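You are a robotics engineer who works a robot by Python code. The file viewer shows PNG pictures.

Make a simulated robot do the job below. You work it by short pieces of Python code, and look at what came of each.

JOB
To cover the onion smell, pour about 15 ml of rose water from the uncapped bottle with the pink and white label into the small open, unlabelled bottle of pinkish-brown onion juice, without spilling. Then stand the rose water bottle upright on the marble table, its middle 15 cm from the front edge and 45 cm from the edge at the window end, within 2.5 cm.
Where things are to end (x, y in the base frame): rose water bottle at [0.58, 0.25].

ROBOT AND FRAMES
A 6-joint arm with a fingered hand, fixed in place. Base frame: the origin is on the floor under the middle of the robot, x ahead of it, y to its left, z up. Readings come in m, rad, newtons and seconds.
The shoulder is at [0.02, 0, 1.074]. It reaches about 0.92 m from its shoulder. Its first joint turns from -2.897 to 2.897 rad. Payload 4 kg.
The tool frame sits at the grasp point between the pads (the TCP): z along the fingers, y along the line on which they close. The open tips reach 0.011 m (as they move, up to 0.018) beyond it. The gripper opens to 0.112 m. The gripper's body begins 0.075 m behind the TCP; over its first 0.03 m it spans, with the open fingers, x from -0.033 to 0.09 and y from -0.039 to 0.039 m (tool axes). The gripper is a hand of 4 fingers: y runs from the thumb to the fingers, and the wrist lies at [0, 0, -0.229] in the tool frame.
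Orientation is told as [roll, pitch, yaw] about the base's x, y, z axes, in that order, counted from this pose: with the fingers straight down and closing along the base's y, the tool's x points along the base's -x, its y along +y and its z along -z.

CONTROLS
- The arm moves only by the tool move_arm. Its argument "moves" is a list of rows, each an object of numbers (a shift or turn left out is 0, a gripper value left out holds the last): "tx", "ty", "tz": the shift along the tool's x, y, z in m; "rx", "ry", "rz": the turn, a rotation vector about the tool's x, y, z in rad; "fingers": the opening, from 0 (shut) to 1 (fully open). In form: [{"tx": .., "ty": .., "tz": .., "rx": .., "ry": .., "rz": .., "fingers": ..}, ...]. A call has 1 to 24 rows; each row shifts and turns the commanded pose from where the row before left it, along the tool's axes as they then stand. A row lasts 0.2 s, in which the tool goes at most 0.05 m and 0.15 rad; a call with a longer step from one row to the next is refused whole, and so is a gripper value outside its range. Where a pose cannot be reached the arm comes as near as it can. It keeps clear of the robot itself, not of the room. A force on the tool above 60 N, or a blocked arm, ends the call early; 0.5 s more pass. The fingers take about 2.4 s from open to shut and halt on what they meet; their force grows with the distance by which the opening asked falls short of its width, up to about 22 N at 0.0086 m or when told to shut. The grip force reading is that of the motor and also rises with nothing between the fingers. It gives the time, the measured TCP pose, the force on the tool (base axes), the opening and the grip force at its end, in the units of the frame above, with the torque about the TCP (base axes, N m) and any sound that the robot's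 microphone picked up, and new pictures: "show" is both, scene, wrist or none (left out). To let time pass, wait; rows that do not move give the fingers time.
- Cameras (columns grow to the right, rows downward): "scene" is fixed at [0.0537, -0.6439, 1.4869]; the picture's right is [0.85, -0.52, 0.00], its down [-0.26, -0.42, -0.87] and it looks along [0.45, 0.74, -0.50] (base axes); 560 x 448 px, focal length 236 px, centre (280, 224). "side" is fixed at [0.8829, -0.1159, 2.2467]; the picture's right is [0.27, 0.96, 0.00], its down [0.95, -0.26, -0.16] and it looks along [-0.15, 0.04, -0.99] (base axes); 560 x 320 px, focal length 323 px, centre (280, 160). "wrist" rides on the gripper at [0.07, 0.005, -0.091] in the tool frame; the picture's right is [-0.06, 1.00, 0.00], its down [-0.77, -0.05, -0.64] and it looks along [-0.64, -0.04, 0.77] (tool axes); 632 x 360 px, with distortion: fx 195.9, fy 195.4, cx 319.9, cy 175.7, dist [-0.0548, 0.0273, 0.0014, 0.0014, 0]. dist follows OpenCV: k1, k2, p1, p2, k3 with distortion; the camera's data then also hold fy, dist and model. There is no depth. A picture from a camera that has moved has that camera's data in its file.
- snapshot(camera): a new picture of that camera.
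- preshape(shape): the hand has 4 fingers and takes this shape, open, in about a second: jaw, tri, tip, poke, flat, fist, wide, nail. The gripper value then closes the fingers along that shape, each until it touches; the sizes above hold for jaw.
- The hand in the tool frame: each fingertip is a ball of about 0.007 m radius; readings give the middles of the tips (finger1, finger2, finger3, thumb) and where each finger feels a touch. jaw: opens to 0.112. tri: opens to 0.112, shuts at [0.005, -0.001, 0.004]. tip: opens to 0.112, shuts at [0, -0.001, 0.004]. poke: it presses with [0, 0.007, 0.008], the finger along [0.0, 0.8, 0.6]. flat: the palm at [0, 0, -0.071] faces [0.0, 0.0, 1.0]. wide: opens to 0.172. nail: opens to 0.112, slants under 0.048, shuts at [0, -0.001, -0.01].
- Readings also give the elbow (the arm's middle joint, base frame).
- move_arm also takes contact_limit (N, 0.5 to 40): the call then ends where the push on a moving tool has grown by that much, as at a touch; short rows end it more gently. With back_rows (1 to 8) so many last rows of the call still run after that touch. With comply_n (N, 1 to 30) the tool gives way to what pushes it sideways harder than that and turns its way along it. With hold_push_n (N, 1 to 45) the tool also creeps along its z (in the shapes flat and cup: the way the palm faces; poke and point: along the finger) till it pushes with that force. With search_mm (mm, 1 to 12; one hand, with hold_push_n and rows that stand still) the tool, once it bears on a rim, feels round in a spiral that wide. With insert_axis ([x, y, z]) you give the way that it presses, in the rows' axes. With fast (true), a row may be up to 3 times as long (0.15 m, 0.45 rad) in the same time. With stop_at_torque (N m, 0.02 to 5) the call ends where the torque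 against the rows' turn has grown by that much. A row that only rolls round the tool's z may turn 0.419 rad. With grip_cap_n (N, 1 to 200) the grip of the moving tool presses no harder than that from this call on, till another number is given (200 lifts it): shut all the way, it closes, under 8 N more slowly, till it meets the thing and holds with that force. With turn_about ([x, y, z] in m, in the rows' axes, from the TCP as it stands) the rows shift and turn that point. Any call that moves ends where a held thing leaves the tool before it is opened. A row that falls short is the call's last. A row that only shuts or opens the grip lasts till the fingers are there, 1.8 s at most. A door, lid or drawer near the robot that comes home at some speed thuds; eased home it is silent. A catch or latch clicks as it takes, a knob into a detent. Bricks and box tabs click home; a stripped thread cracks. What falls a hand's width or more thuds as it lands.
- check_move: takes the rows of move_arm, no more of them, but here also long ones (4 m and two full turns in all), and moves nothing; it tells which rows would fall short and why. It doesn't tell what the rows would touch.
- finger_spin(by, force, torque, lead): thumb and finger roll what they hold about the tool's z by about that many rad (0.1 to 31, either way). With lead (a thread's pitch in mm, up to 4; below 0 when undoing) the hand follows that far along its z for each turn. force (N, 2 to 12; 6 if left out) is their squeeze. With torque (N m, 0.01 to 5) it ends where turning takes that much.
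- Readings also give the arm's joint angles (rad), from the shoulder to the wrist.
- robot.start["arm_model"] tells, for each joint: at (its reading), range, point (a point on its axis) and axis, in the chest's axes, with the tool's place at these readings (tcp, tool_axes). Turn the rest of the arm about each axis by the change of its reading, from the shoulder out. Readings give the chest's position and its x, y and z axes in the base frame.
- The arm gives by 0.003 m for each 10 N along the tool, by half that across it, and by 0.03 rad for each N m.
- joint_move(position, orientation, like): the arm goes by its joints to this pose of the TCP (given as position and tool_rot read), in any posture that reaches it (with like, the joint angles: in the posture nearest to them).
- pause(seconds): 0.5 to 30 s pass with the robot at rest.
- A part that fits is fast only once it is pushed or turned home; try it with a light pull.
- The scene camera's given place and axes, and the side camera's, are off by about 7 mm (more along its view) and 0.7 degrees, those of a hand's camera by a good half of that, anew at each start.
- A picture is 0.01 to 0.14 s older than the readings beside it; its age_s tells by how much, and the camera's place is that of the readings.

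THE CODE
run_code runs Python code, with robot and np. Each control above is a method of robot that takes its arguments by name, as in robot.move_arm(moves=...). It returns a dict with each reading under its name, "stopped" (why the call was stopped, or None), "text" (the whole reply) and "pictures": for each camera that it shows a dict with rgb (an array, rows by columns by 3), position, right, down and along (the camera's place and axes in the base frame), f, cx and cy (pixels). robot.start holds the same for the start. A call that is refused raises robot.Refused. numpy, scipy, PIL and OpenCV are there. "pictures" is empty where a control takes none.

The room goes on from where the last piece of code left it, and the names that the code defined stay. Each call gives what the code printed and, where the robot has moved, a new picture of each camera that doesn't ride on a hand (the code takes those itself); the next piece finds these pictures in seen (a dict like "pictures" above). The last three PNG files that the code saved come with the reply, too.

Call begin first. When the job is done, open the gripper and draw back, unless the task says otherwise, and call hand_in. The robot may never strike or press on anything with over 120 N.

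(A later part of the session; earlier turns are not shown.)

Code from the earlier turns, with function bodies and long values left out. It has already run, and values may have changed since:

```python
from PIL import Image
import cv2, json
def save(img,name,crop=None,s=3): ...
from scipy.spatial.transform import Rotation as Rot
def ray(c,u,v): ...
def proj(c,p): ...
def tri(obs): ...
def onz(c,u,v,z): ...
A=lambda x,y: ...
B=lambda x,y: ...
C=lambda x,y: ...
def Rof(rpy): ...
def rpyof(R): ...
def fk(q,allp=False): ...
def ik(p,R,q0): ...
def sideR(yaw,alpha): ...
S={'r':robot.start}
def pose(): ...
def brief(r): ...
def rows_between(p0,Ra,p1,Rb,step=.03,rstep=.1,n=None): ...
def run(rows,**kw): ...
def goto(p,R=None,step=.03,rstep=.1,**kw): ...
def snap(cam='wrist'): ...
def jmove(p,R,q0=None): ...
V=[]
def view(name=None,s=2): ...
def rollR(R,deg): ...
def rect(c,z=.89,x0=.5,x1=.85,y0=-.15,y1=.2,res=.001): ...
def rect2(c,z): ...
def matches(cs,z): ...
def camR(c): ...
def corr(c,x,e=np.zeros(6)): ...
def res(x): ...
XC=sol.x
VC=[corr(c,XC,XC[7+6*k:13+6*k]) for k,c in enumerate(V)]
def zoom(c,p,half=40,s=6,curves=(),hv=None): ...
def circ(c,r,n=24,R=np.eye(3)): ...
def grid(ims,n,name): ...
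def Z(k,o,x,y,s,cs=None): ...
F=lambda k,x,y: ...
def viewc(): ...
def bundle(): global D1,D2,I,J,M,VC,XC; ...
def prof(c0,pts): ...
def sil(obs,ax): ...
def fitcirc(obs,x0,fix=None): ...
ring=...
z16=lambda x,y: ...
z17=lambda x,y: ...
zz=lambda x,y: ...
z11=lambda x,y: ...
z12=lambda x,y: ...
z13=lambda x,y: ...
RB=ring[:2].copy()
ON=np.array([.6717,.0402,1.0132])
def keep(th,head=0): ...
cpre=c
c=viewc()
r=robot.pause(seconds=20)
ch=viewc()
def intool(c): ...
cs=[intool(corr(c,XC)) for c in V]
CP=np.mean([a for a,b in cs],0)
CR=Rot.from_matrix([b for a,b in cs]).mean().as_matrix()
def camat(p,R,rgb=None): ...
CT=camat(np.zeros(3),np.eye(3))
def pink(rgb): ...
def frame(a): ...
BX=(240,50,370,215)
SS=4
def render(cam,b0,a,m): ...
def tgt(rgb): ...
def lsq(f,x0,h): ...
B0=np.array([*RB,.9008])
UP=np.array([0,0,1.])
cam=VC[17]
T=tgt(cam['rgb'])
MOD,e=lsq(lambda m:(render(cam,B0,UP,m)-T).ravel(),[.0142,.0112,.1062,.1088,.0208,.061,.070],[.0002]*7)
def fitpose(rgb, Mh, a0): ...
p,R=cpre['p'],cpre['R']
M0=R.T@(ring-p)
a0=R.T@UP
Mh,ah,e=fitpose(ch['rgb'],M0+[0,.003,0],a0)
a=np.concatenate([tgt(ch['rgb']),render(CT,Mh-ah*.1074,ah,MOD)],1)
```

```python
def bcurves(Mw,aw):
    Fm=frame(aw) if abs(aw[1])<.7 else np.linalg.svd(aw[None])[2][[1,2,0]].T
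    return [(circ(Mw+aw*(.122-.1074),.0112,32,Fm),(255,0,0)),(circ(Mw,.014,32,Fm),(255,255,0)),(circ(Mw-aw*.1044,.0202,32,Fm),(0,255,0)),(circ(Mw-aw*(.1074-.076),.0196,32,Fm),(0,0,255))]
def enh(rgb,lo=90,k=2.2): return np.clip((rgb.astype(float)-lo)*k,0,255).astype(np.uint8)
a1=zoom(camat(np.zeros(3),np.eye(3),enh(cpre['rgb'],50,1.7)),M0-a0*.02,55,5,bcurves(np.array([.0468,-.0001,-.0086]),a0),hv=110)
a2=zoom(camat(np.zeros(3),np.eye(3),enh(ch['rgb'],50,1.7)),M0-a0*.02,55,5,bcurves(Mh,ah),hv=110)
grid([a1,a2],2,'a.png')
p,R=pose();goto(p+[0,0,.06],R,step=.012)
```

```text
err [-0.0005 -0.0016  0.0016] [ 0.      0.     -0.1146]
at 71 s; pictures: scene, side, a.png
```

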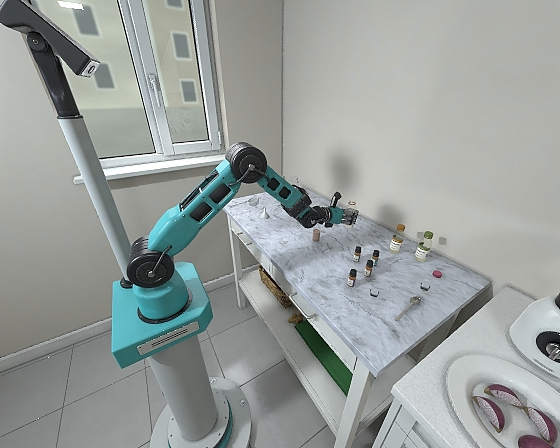

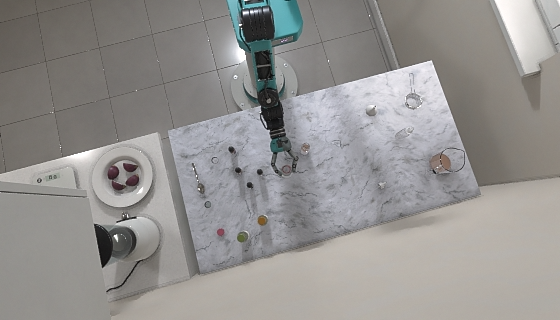

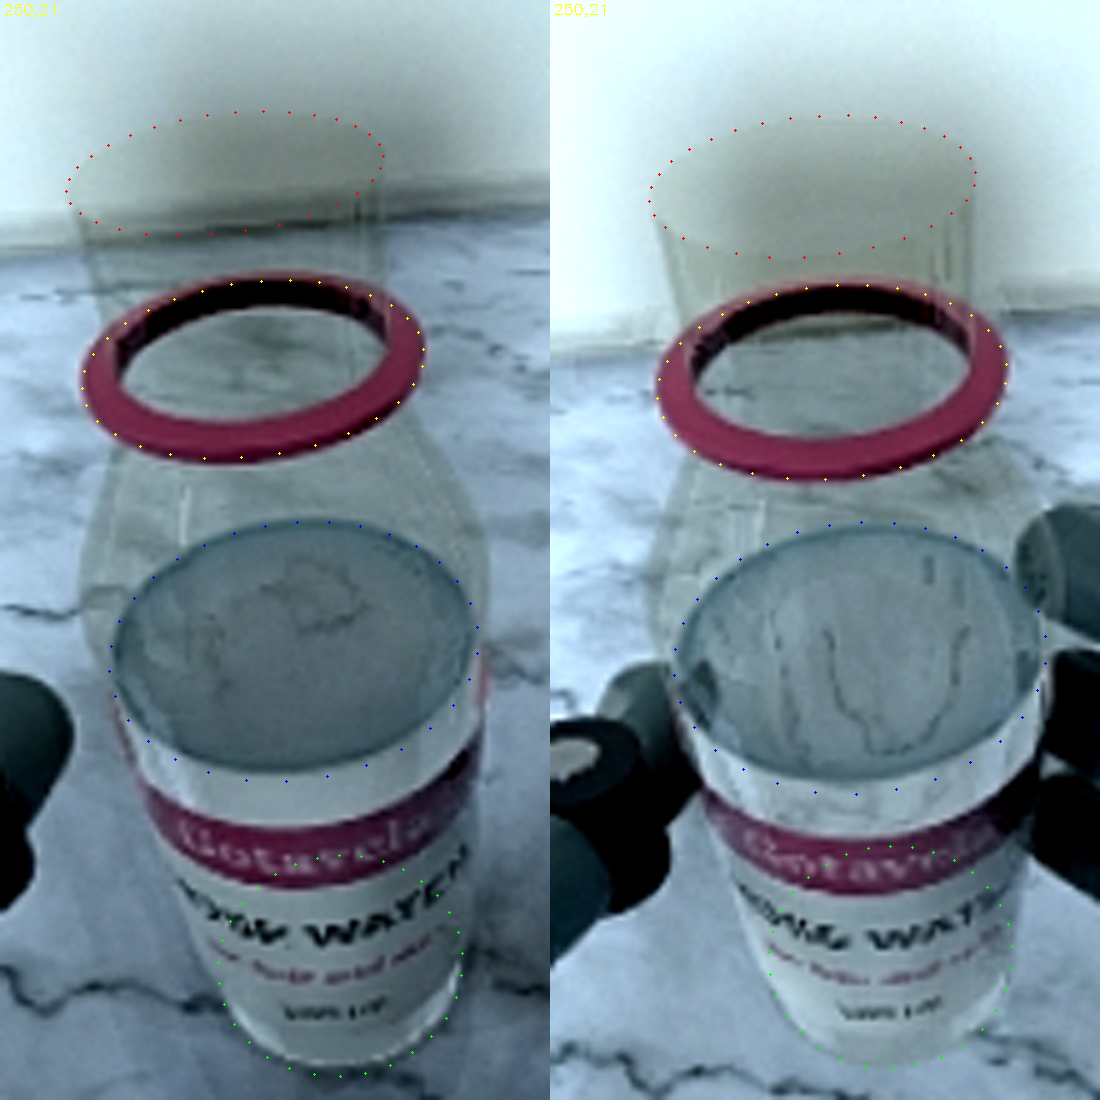

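```python
def onx(u,v,x):
    o,d=ray(CT,u/2,v/2);return o+d*(x-o[0])/d[0]
print(onx(505,345,.008),onx(414,415,.009),onx(460,572,.01))
PSI=np.radians(10);fw=np.array([np.cos(PSI),np.sin(PSI),0]);uu=np.array([-np.sin(PSI),np.cos(PSI),0])
def Rupright(yaw,a):
    zt=np.array([0,0,1.])-a*a[2];zt/=np.linalg.norm(zt)
    Ft=np.stack([zt,np.cross(a,zt),a],1)
    f=np.array([np.cos(yaw),np.sin(yaw),0]);Fw=np.stack([f,np.cross(UP,f),UP],1)
    return Fw@Ft.T
def pourpose(th,hh,d=.004,df=0):
    Ru=Rupright(PSI,ah);R=Rot.from_rotvec(-np.radians(th)*fw).as_matrix()@Ru
    Lt=Mh+ah*.0146+.0112*(Ru.T@uu)
    L=ON-d*uu+df*fw+UP*hh
    return L-R@Lt,R
def state():
    p,R=pose();aw=R@ah;th=np.degrees(np.arccos(aw[2]));dn=-UP+aw*aw[2];dn/=np.linalg.norm(dn)
    L=p+R@(Mh+ah*.0146)+.0112*dn
    return dict(th=round(th,2),u=round((L-ON)@uu*1e3,1),f=round((L-ON)@fw*1e3,1),h=round((L-ON)[2]*1e3,1))
def spheres():
    s=[]
    ch_=[(0,-.025,.003),(0,-.036,-.012),(0,-.050,-.036),(0,-.028,-.08)]
    for a,b in zip(ch_,ch_[1:]):
        for t in np.linspace(0,1,5): s.append((*(np.array(a)*(1-t)+np.array(b)*t),.012))
    for x in(-.033,0,.033):
        for y in(-.039,0,.039):
            for z in(-.075,-.1,-.13): s.append((x,y,z,.002))
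    for y in(-.039,0,.039):
        for z in(-.075,-.1):s.append((.09,y,z,.002))
    return np.array(s)
SP=spheres()
def clear(p,R):
    Fm=frame(ah);bp=np.concatenate([circ(Mh+ah*(h-.1074),r,24,Fm) for h,r in[(0,.0205),(.02,.0205),(.04,.0205),(.06,.0205),(.084,.0205),(.09,.0195),(.098,.0155),(.104,.012),(.106,.0142),(.109,.0142),(.113,.0112),(.116,.0112),(.119,.0112),(.122,.0112)]])
    def dist(q):
        r=np.hypot(*(q[:,:2]-ON[:2]).T)
        d1=np.hypot(np.maximum(r-.0122,0),np.maximum(q[:,2]-ON[2],0));d2=np.hypot(np.maximum(r-.0175,0),np.maximum(q[:,2]-.993,0));return np.minimum(d1,d2)
    w=p+SP[:,:3]@R.T
    return round((dist(w)-SP[:,3]).min(),4),round(dist(p+bp@R.T).min(),4),round((w[:,2]-SP[:,3]).min(),3)
q=S['r']['joint angles']
for th,hh,d in [(0,.12,.06),(25,.09,.04),(50,.05,.015),(60,.025,.004),(66,.012,.004),(70,.007,.004),(76,.006,.004),(82,.006,.004)]:
    p,R=pourpose(th,hh,d);q,e=ik(p,R,q);print(th,p,clear(p,R),q,round(e,5))
```

```text
[ 0.008  -0.0301 -0.011 ] [ 0.009  -0.0437 -0.0357] [ 0.01   -0.0211 -0.0686]
0 [ 0.6831 -0.0286  1.0709] (np.float64(0.0523), np.float64(0.0379), np.float64(1.054)) [ 0.2365  0.6609  0.      1.9491 -0.532  -0.7003  1.0837] 0.0
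25 [ 0.6841 -0.0339  1.0509] (np.float64(0.0261), np.float64(0.0545), np.float64(1.019)) [ 0.1722  0.6926  0.      1.9843 -0.3607 -0.8464  0.7739] 0.0
50 [ 0.683  -0.0278  1.0306] (np.float64(0.0162), np.float64(0.0318), np.float64(0.985)) [ 0.0771  0.7516  0.      2.0154 -0.1232 -1.0368  0.5476] 0.0
60 [ 0.6819 -0.0217  1.0155] (np.float64(0.0144), np.float64(0.014), np.float64(0.964)) [ 0.0231  0.8013  0.      2.0214  0.0338 -1.1307  0.5234] 0.0
66 [ 0.6823 -0.0238  1.0087] (np.float64(0.0195), np.float64(0.0047), np.float64(0.954)) [ 0.0098  0.8305  0.      2.0177  0.1018 -1.1772  0.486 ] 0.0
70 [ 0.6824 -0.0247  1.008 ] (np.float64(0.0228), np.float64(0.003), np.float64(0.952)) [-0.0004  0.842   0.      2.016   0.1532 -1.2005  0.4674] 0.0
76 [ 0.6826 -0.0257  1.0136] (np.float64(0.0273), np.float64(0.0037), np.float64(0.955)) [-0.0153  0.8445  0.      2.0156  0.2287 -1.2225  0.4377] 0.0
82 [ 0.6827 -0.0259  1.0201] (np.float64(0.0313), np.float64(0.0044), np.float64(0.96)) [-0.0309  0.8461  0.      2.0154  0.3077 -1.2426  0.4114] 0.0
at 71 s; pictures: none, as the robot has not moved
```

```python
def ease(p0,Ra,p1,Rb,n):
    s=(1-np.cos(np.linspace(0,np.pi,n+1)))/2;rv=Rot.from_matrix(Ra.T@Rb).as_rotvec()
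    return [(p0+(p1-p0)*t,Ra@Rot.from_rotvec(rv*t).as_matrix()) for t in s]
def torows(path):
    rows=[]
    for (pa,Ra),(pb,Rb) in zip(path,path[1:]): rows+=rows_between(pa,Ra,pb,Rb,n=1)
    return rows
def sgo(p,R,n=12,**kw):
    r=run(torows(ease(*pose(),np.array(p),R,n)),**kw);p1,Rb=pose();print('err',p1-p,np.degrees(Rot.from_matrix(Rb@R.T).as_rotvec()));return r
def wv():
    c=snap();p,R=pose();d=camat(p,R,c['rgb']);d['p'],d['R']=p,R;return d
def ocurves(lv=.953): return [(circ(ON,.0105,32),(0,255,0)),(circ([*ON[:2],lv],.0162,32),(0,255,255))]
sgo(*pourpose(0,.12,.06),n=14)
sgo(*pourpose(25,.09,.04),n=12);e1=wv()
print(fitpose(e1['rgb'],Mh,ah))
p,R=pose()
Image.fromarray(zoom(e1,p+R@np.array([.02,-.02,-.02]),200,3,ocurves()+bcurves(p+R@Mh,R@ah)[:2],hv=150)).save('a.png')
print(state())
```

```text
err [ 0.0017 -0.0004 -0.0012] [-0.3616 -0.0329 -0.4924]
err [-0.0005  0.0013 -0.0005] [0.2848 0.141  0.2889]
(array([ 0.0463,  0.0025, -0.0112]), array([ 0.9697,  0.028 , -0.2428]), 242.4228973388672)
{'th': np.float64(24.7), 'u': np.float64(-38.9), 'f': np.float64(-0.3), 'h': np.float64(89.7)}
at 77 s; pictures: scene, side, a.png
```

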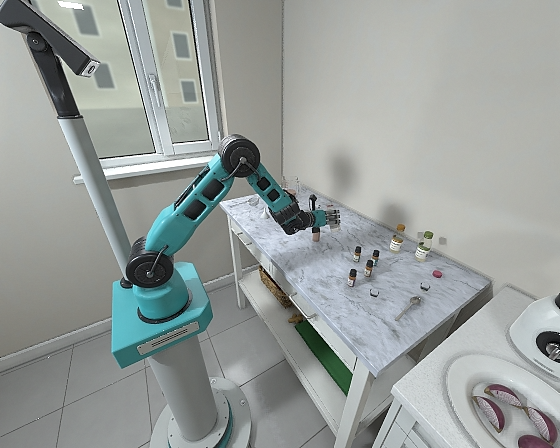

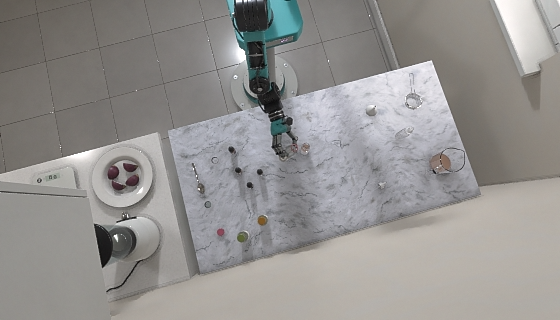

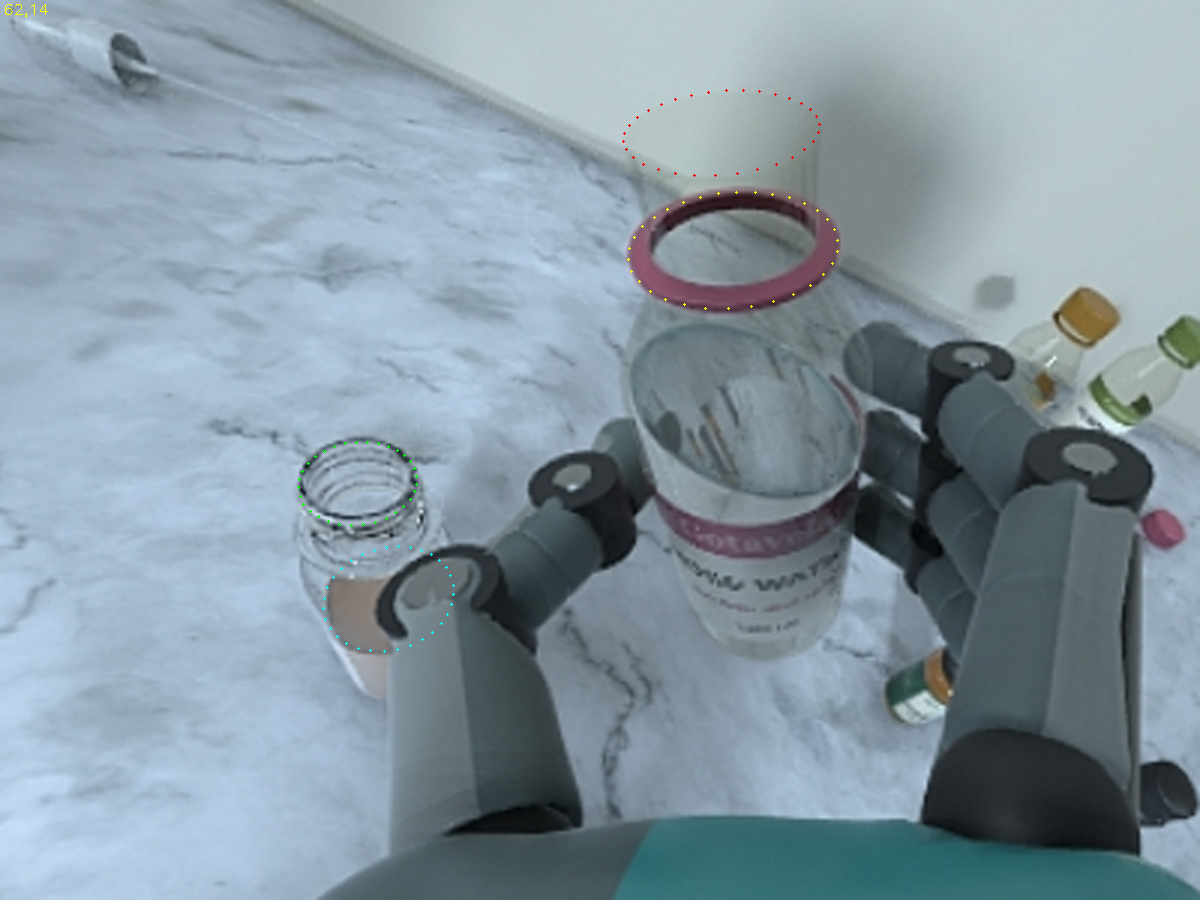

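```python
def shot(name,c=None,lv=.953,half=170,s=4,hv=125,pt=(.035,-.03,-.015),draw=True):
    c=c or wv();p,R=c['p'],c['R']
    Image.fromarray(zoom(c,p+R@np.array(pt),half,s,(ocurves(lv)+bcurves(p+R@Mh,R@ah)[:2]) if draw else [],hv=hv)).save(name);return c
sgo(*pourpose(50,.05,.015),n=14);e2=shot('a.png');print(state(),fitpose(e2['rgb'],Mh,ah))
sgo(*pourpose(60,.025,.004),n=12);e3=shot('b.png');print(state(),fitpose(e3['rgb'],Mh,ah))
brief(S['r'])
```

```text
err [-0.0011  0.0004  0.0017] [-0.3805 -0.1833  0.0201]
{'th': np.float64(50.41), 'u': np.float64(-14.2), 'f': np.float64(-1.1), 'h': np.float64(51.3)} (array([ 0.0466,  0.0037, -0.0104]), array([ 0.973 ,  0.0338, -0.2284]), 244.10159301757812)
err [-0.0007 -0.0004 -0.0001] [0.1796 0.0699 0.276 ]
{'th': np.float64(59.81), 'u': np.float64(-4.3), 'f': np.float64(-1.0), 'h': np.float64(25.1)} (array([ 0.0465,  0.003 , -0.0111]), array([ 0.9711,  0.0193, -0.2378]), 280.004638671875)
{'time': 82.1, 'position': [0.6812, -0.0221, 1.0154], 'tool_rot': [1.432, 0.49, -1.669], 'wrist_force': [-0.2, -0.3, -0.8], 'ft_torque': [0.03, 0.01, 0.01], 'grip_width': 0.0351, 'grip_force': 11.5, 'joint angles': [0.035, 0.803, 0.0, 2.021, -0.003, -1.131, 0.492], 'stopped': None}
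at 82 s; pictures: scene, side, a.png, b.png
```

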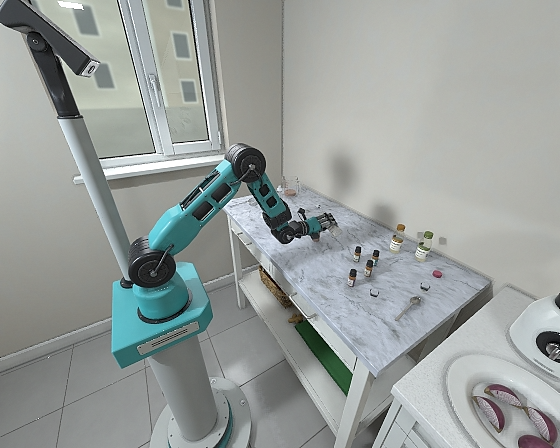

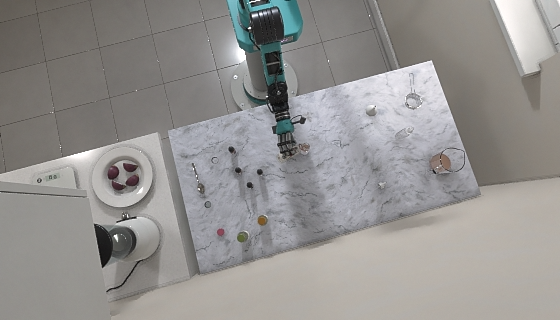

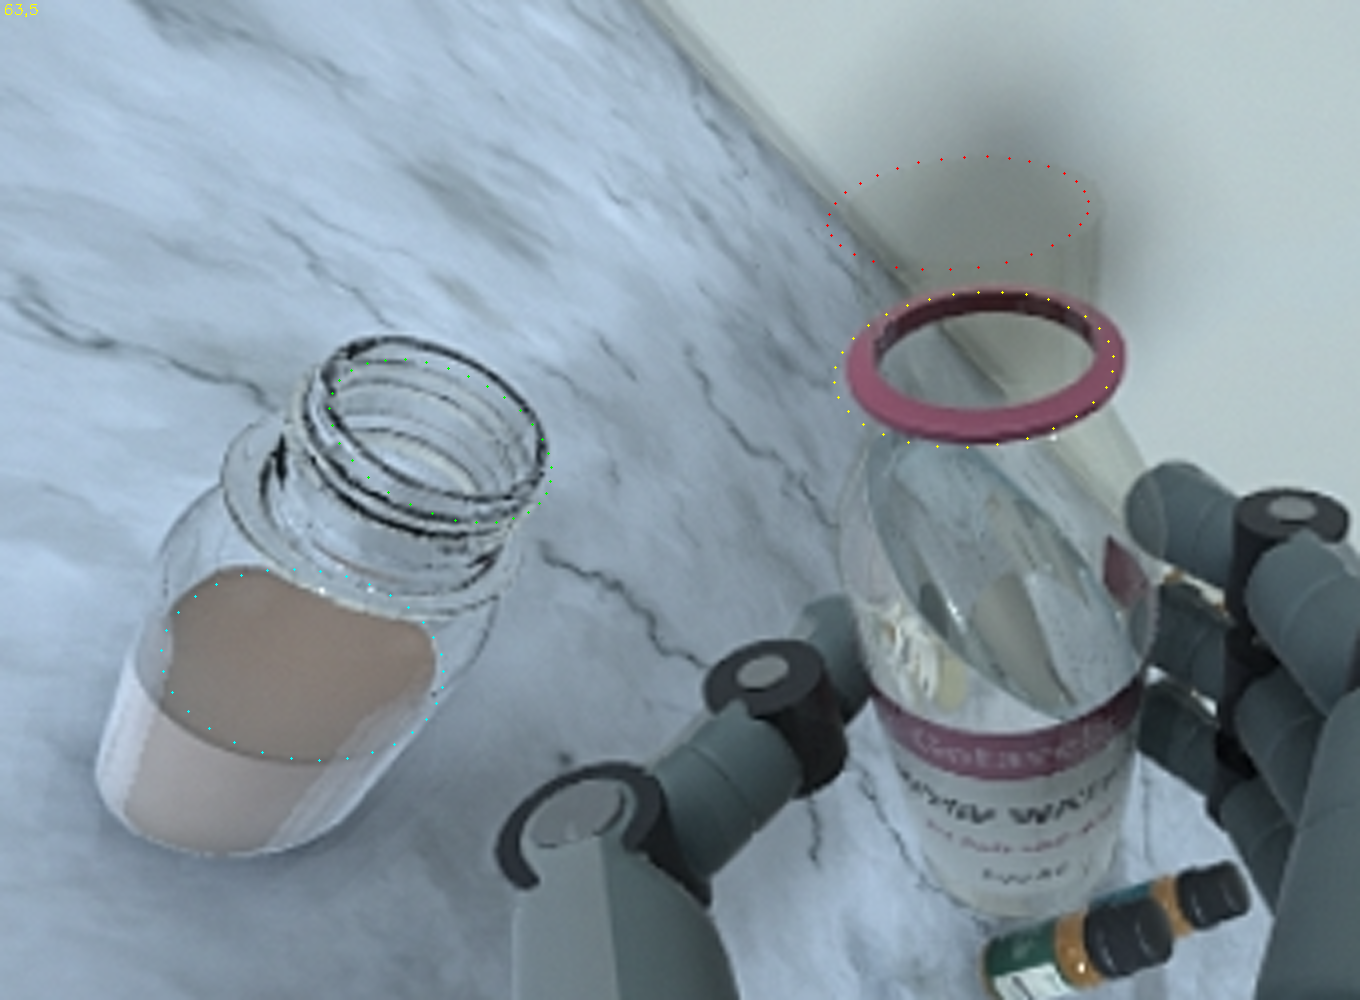

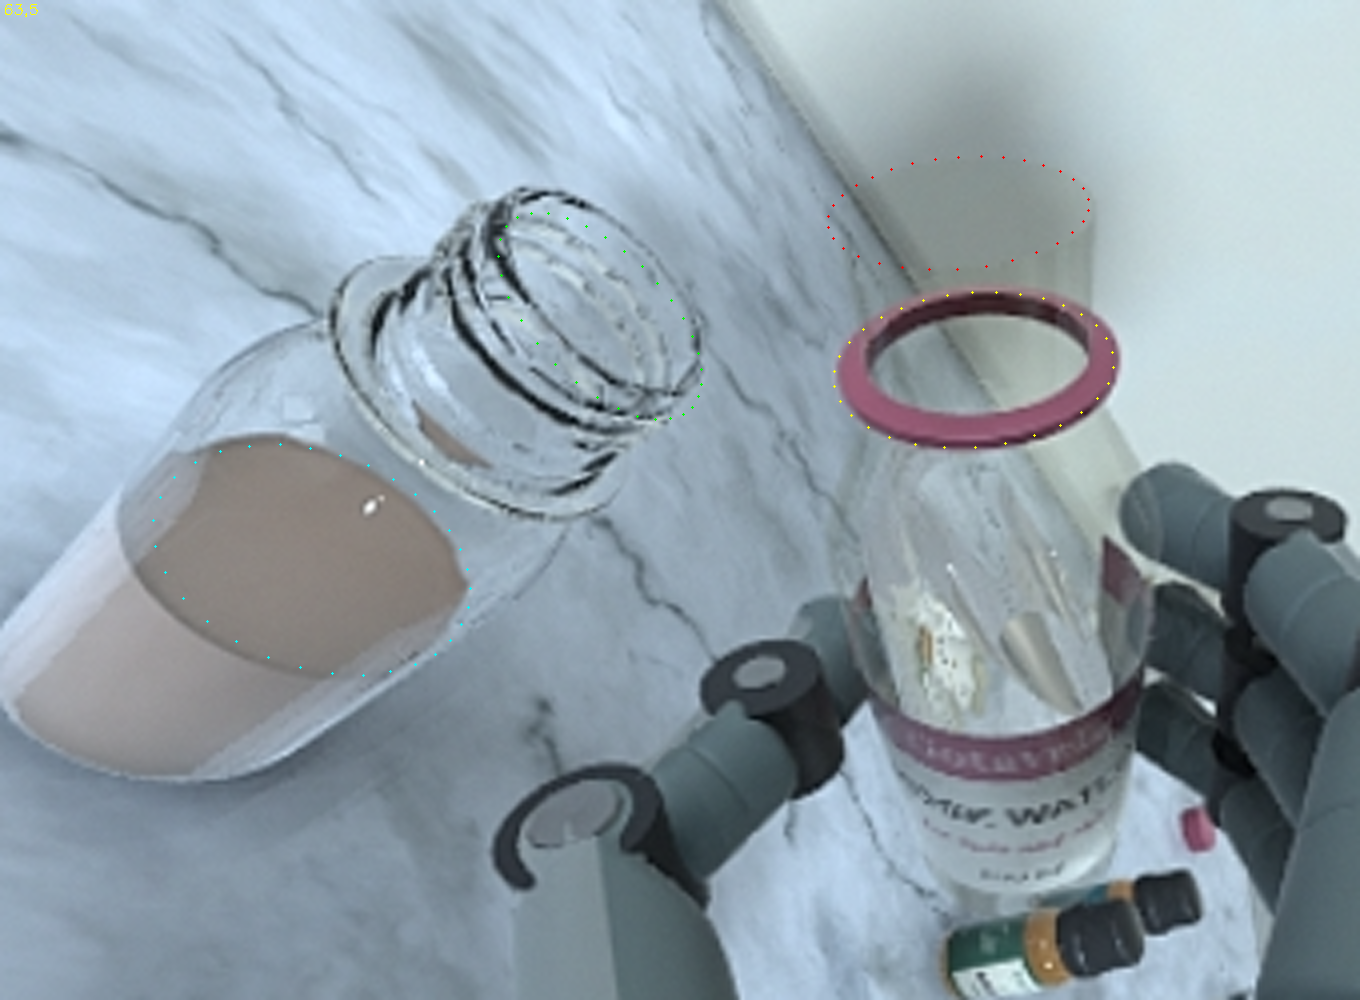

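```python
def E(c,x,y,o=(63,5),s=4): return (c,o[0]+(x+.5)/s-.5,o[1]+(y+.5)/s-.5)
def fitc(obs,x0,r):
    rays=[ray(*o) for o in obs];t=np.linspace(0,2*np.pi,2000)
    def f(x):
        pts=np.stack([x[0]+r*np.cos(t),x[1]+r*np.sin(t),0*t+x[2]],1);out=[]
        for o,d in rays:
            w=pts-o;dd=np.linalg.norm(w-np.outer(w@d,d),axis=1);k=dd.argmin()
            q=o+d*(x[2]-o[2])/d[2];out.append(dd[k]*np.sign(np.hypot(*(q[:2]-x[:2]))-r))
        return np.array(out)*1e3
    return lsq(f,x0,[.0002]*3)
o3=[E(e3,*w) for w in[(535,189),(491,232),(512,290),(570,355),(650,397),(701,345),(661,265),(590,205)]]
o2=[E(e2,*w) for w in[(390,339),(321,385),(350,440),(420,485),(490,499),(544,455),(500,390),(440,350)]]
for o in(o2,o3,o2+o3):
    for r_ in(.0101,.0104):
        x,e=fitc(o,ON,r_);print(r_,x,e,(x-ON)@uu,(x-ON)@fw)
l3=[E(e3,*w) for w in[(118,520),(140,578),(220,643),(320,677),(420,652),(468,585),(400,490),(275,434),(170,458)]]
l2=[E(e2,*w) for w in[(134,672),(170,718),(250,753),(330,762),(436,665),(245,567),(172,610)]]
for o in(l2,l3,l2+l3):
    for r_ in(.0162,.0167):
        x,e=fitc(o,[*ON[:2],.953],r_);print(r_,x,e)
```

```text
0.0101 [0.6726 0.042  1.0142] 0.6423667610975584 0.0016537844156161458 0.0012002451814978842
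0.0104 [0.6747 0.0426 1.0117] 0.6811002610590247 0.0018026119526144476 0.0034132980881833495
0.0101 [0.6688 0.0415 1.017 ] 0.08915191329137413 0.0018369047528751636 -0.00267061611562869
0.0104 [0.6709 0.0416 1.0155] 0.09452813395254417 0.0015541428230827039 -0.0005587658225275954
0.0101 [0.6717 0.0418 1.015 ] 1.6383570363878122 0.001592603496517124 0.00030040782680773804
0.0104 [0.6726 0.0419 1.0142] 1.5939967829362753 0.0015176589015069822 0.0012032650300275042
0.0162 [0.6693 0.0409 0.9559] 1.7041582595036862
0.0167 [0.6715 0.0414 0.9516] 1.8109792556310325
0.0162 [0.6685 0.0415 0.9566] 1.6650005028645902
0.0167 [0.6707 0.0415 0.9532] 1.7693982886763848
0.0162 [0.6694 0.0413 0.9554] 4.32089506722512
0.0167 [0.6711 0.0414 0.9524] 3.8628260093089555
at 82 s; pictures: none, as the robot has not moved
```

```python
ON=np.array([.6718,.0418,1.0148])
Mh,ah=np.array([.0465,.003,-.0109]),np.array([.9711,.025,-.2378]);ah/=np.linalg.norm(ah)
sgo(*pourpose(65,.012,.0035),n=12);robot.pause(seconds=1)
e4=shot('a.png',pt=(.035,-.035,-.015));print(state(),fitpose(e4['rgb'],Mh,ah));brief(S['r'])
save(e4['rgb'],'b.png',(190,10,370,150),7)
```

```text
err [ 0.0008 -0.0008 -0.0012] [-0.0827 -0.0142  0.0481]
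{'th': np.float64(65.08), 'u': np.float64(-4.4), 'f': np.float64(0.5), 'h': np.float64(10.7)} (array([ 0.0465,  0.003 , -0.0112]), array([ 0.9709,  0.0168, -0.2391]), 254.5159912109375)
{'time': 85.2, 'position': [0.6832, -0.0222, 1.0077], 'tool_rot': [1.462, 0.396, -1.656], 'wrist_force': [0.2, 0.2, -0.5], 'ft_torque': [0.02, 0.03, 0.02], 'grip_width': 0.0351, 'grip_force': 12.2, 'joint angles': [0.014, 0.833, 0.0, 2.012, 0.077, -1.173, 0.471], 'stopped': None}
at 86 s; pictures: scene, side, a.png, b.png
```

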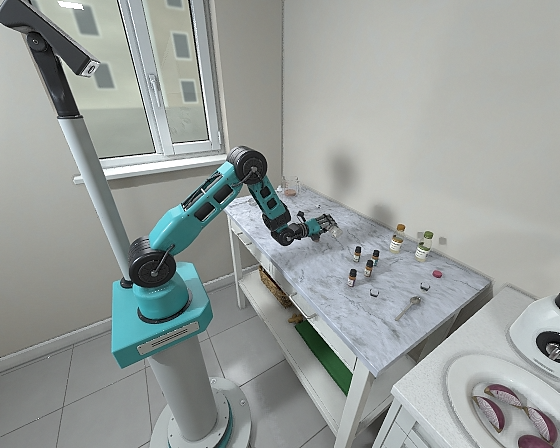

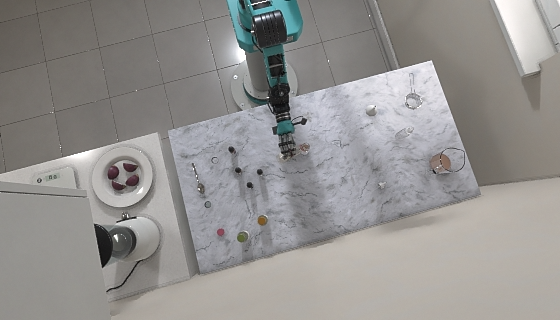

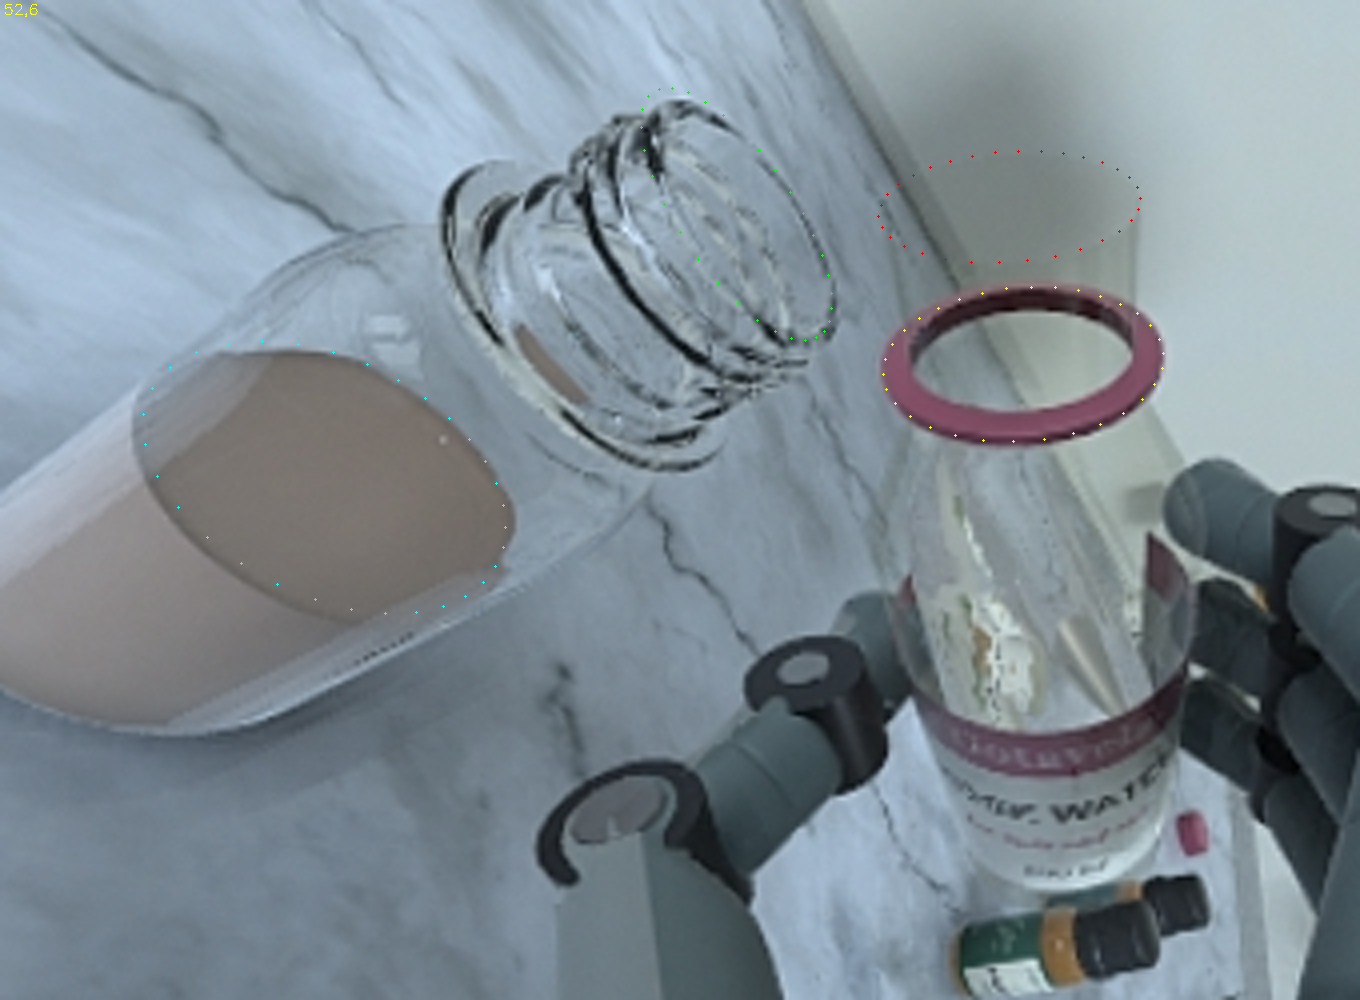

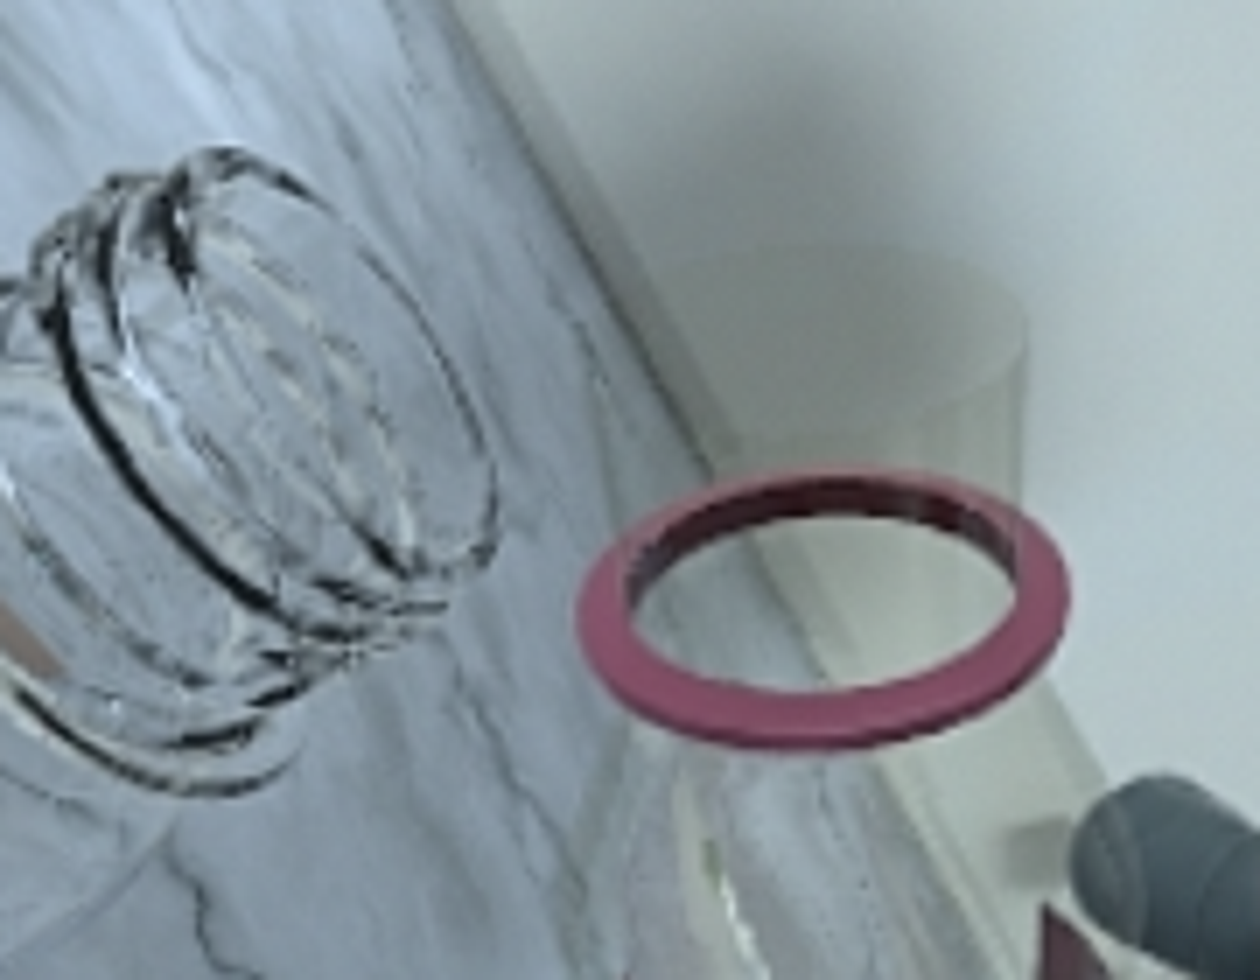

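```python
CUR=[65,.012,.0035,0]
def step(th,hh=None,d=None,df=None,n=6):
    global CUR
    new=[th,CUR[1] if hh is None else hh,CUR[2] if d is None else d,CUR[3] if df is None else df]
    s=(1-np.cos(np.linspace(0,np.pi,n+1)))/2
    path=[pourpose(*(np.array(CUR)*(1-t)+np.array(new)*t)) for t in s]
    r=run(torows(path));CUR=new;print(state(),r['wrist_force'],[l for l in r['text'].split('\n') if 'sound' in l or 'hear' in l]);return r
step(69,.0085,.003);S['r']=robot.pause(seconds=1)
e5=shot('a.png',pt=(.035,-.035,-.015))
save(e5['rgb'],'b.png',(190,10,370,150),7)
save(snap('side')['rgb'],'c.png',(265,125,325,175),14)
```

```text
{'th': np.float64(68.9), 'u': np.float64(-3.7), 'f': np.float64(0.5), 'h': np.float64(7.0)} [-0.5, -0.2, -2.1] []
at 89 s; pictures: scene, side, a.png, b.png, c.png
```

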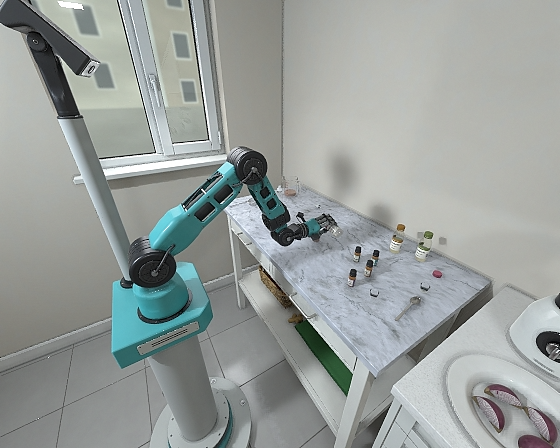

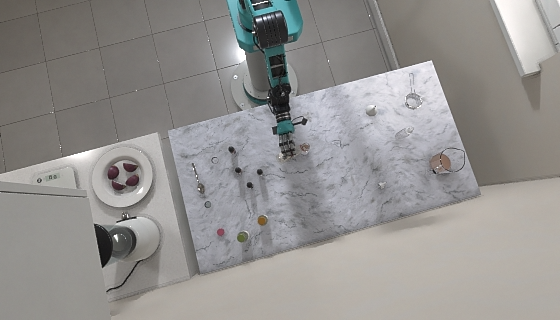

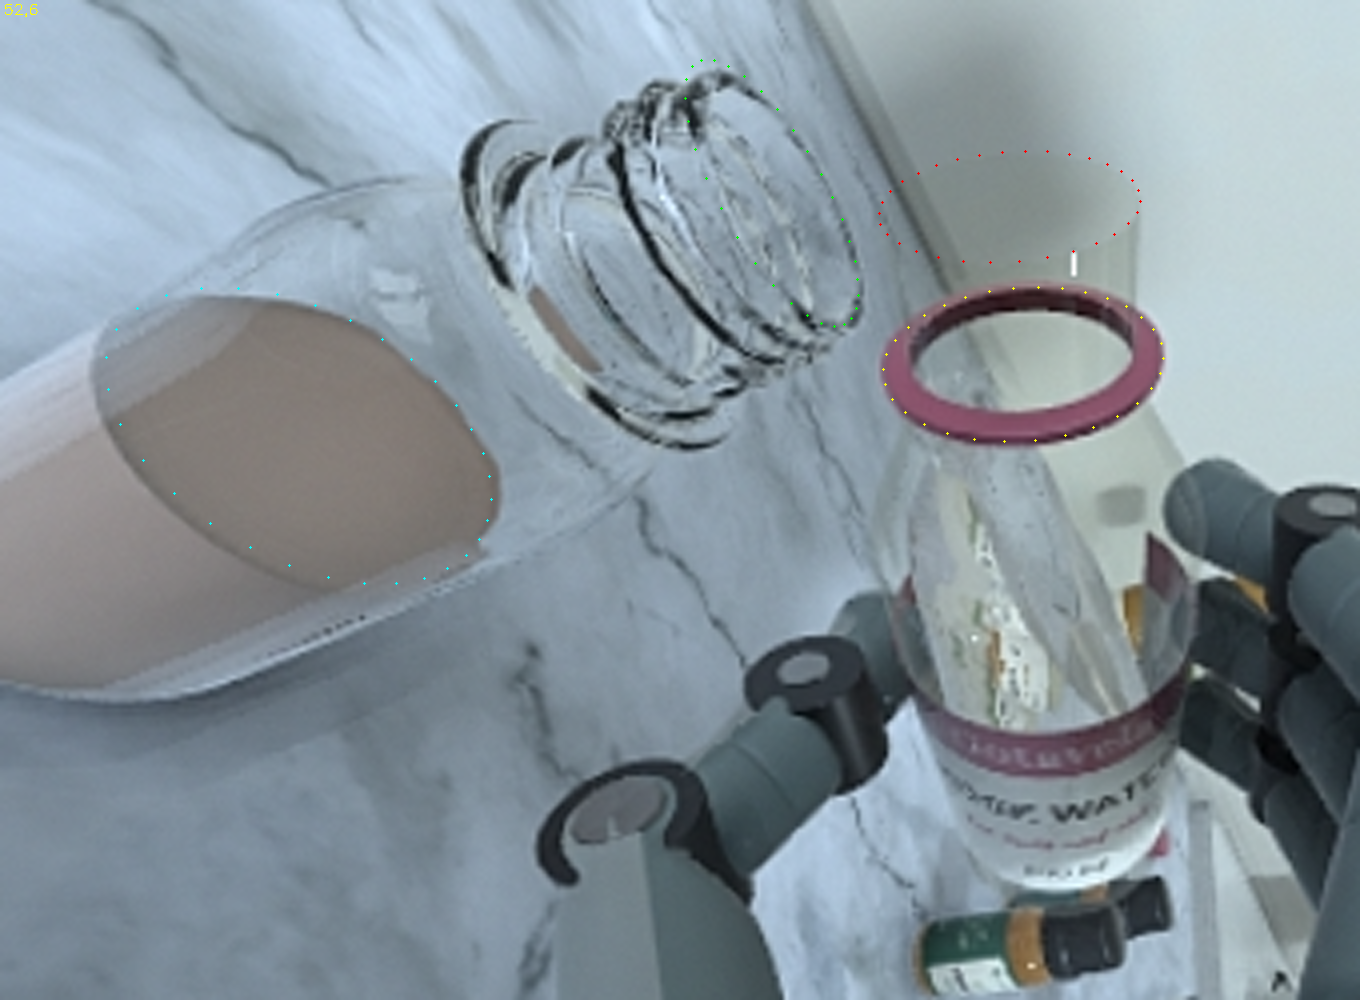

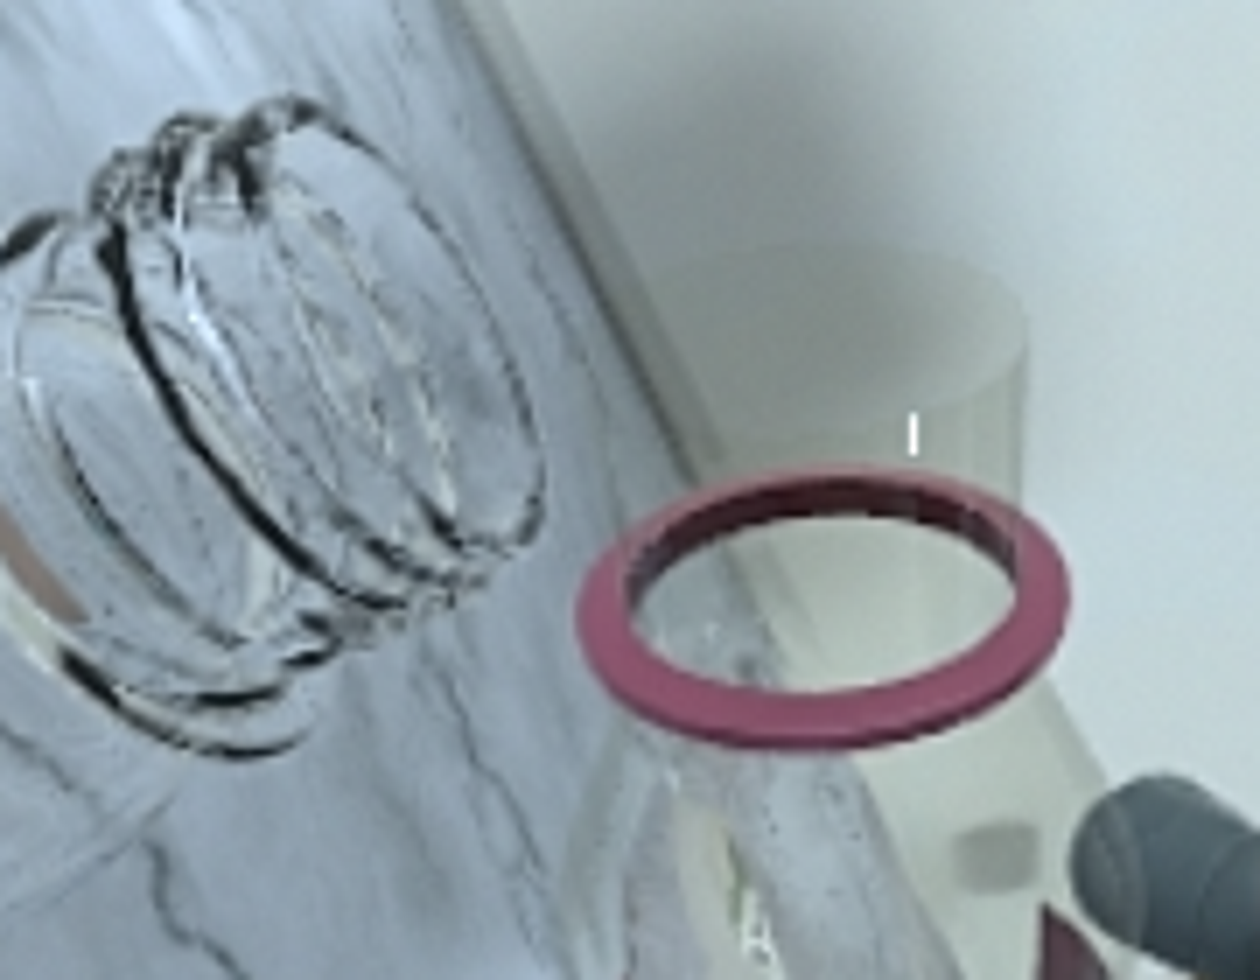

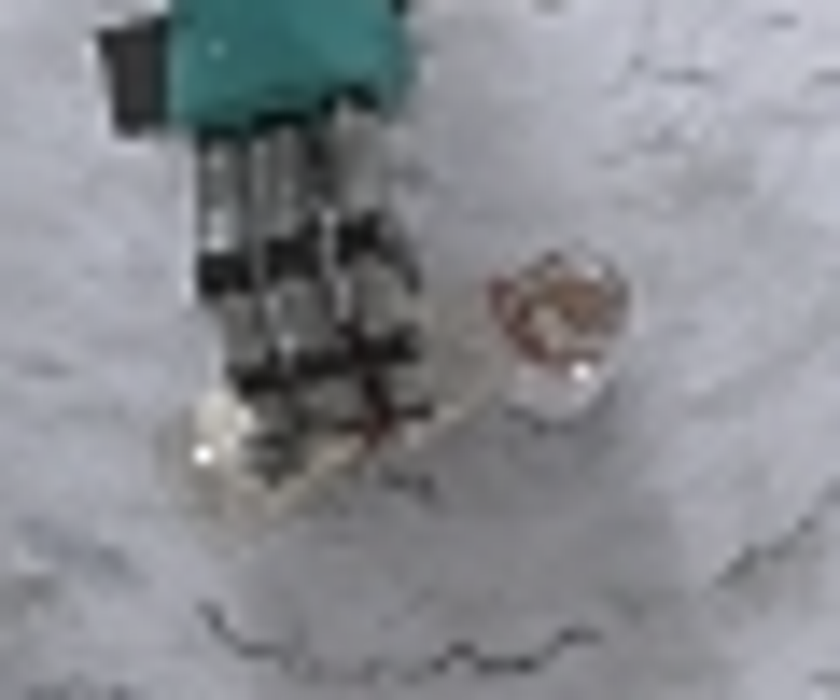

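```python
def upr(c,res=.00015,h0=.925,h1=1.045,w0=-.035,w1=.03,marks=True):
    # picture laid on the vertical plane through the onion bottle's axis
    n=ON-c['position'];n[2]=0;n/=np.linalg.norm(n);rt=np.cross(n,UP)
    hs=np.arange(h1,h0,-res);ws=np.arange(w0,w1,res);H,W=np.meshgrid(hs,ws,indexing='ij')
    pts=np.array([*ON[:2],0])+W.reshape(-1,1)*rt+H.reshape(-1,1)*UP
    uv=proj(c,pts).astype(np.float32)
    im=cv2.remap(c['rgb'],uv[:,0].reshape(H.shape),uv[:,1].reshape(H.shape),cv2.INTER_CUBIC)
    if marks:
        for z in np.arange(.93,1.041,.005):
            y=int((h1-z)/res);cv2.line(im,(0,y),(40,y),(255,255,0),1);cv2.putText(im,f'{z*1000:.0f}',(42,y+4),0,.4,(255,255,0),1)
    return im
r=robot.pause(seconds=25);S['r']=r;print(r['mean force'])
f0=wv()
step(71.5,.008);S['r']=robot.pause(seconds=1);f1=wv()
step(72.5,.0075);f2=wv();S['r']=robot.pause(seconds=1);f3=wv()
grid([upr(c) for c in(f0,f1,f3)],3,'a.png')
save(f3['rgb'],'b.png',(190,10,370,150),7)
```

```text
[-0.03, 0.03, -1.08]
{'th': np.float64(71.58), 'u': np.float64(-3.1), 'f': np.float64(1.5), 'h': np.float64(6.2)} [-0.4, 0.5, -1.0] []
{'th': np.float64(72.44), 'u': np.float64(-3.9), 'f': np.float64(0.6), 'h': np.float64(5.4)} [0.7, 0.0, 0.0] []
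at 120 s; pictures: scene, side, a.png, b.png
```

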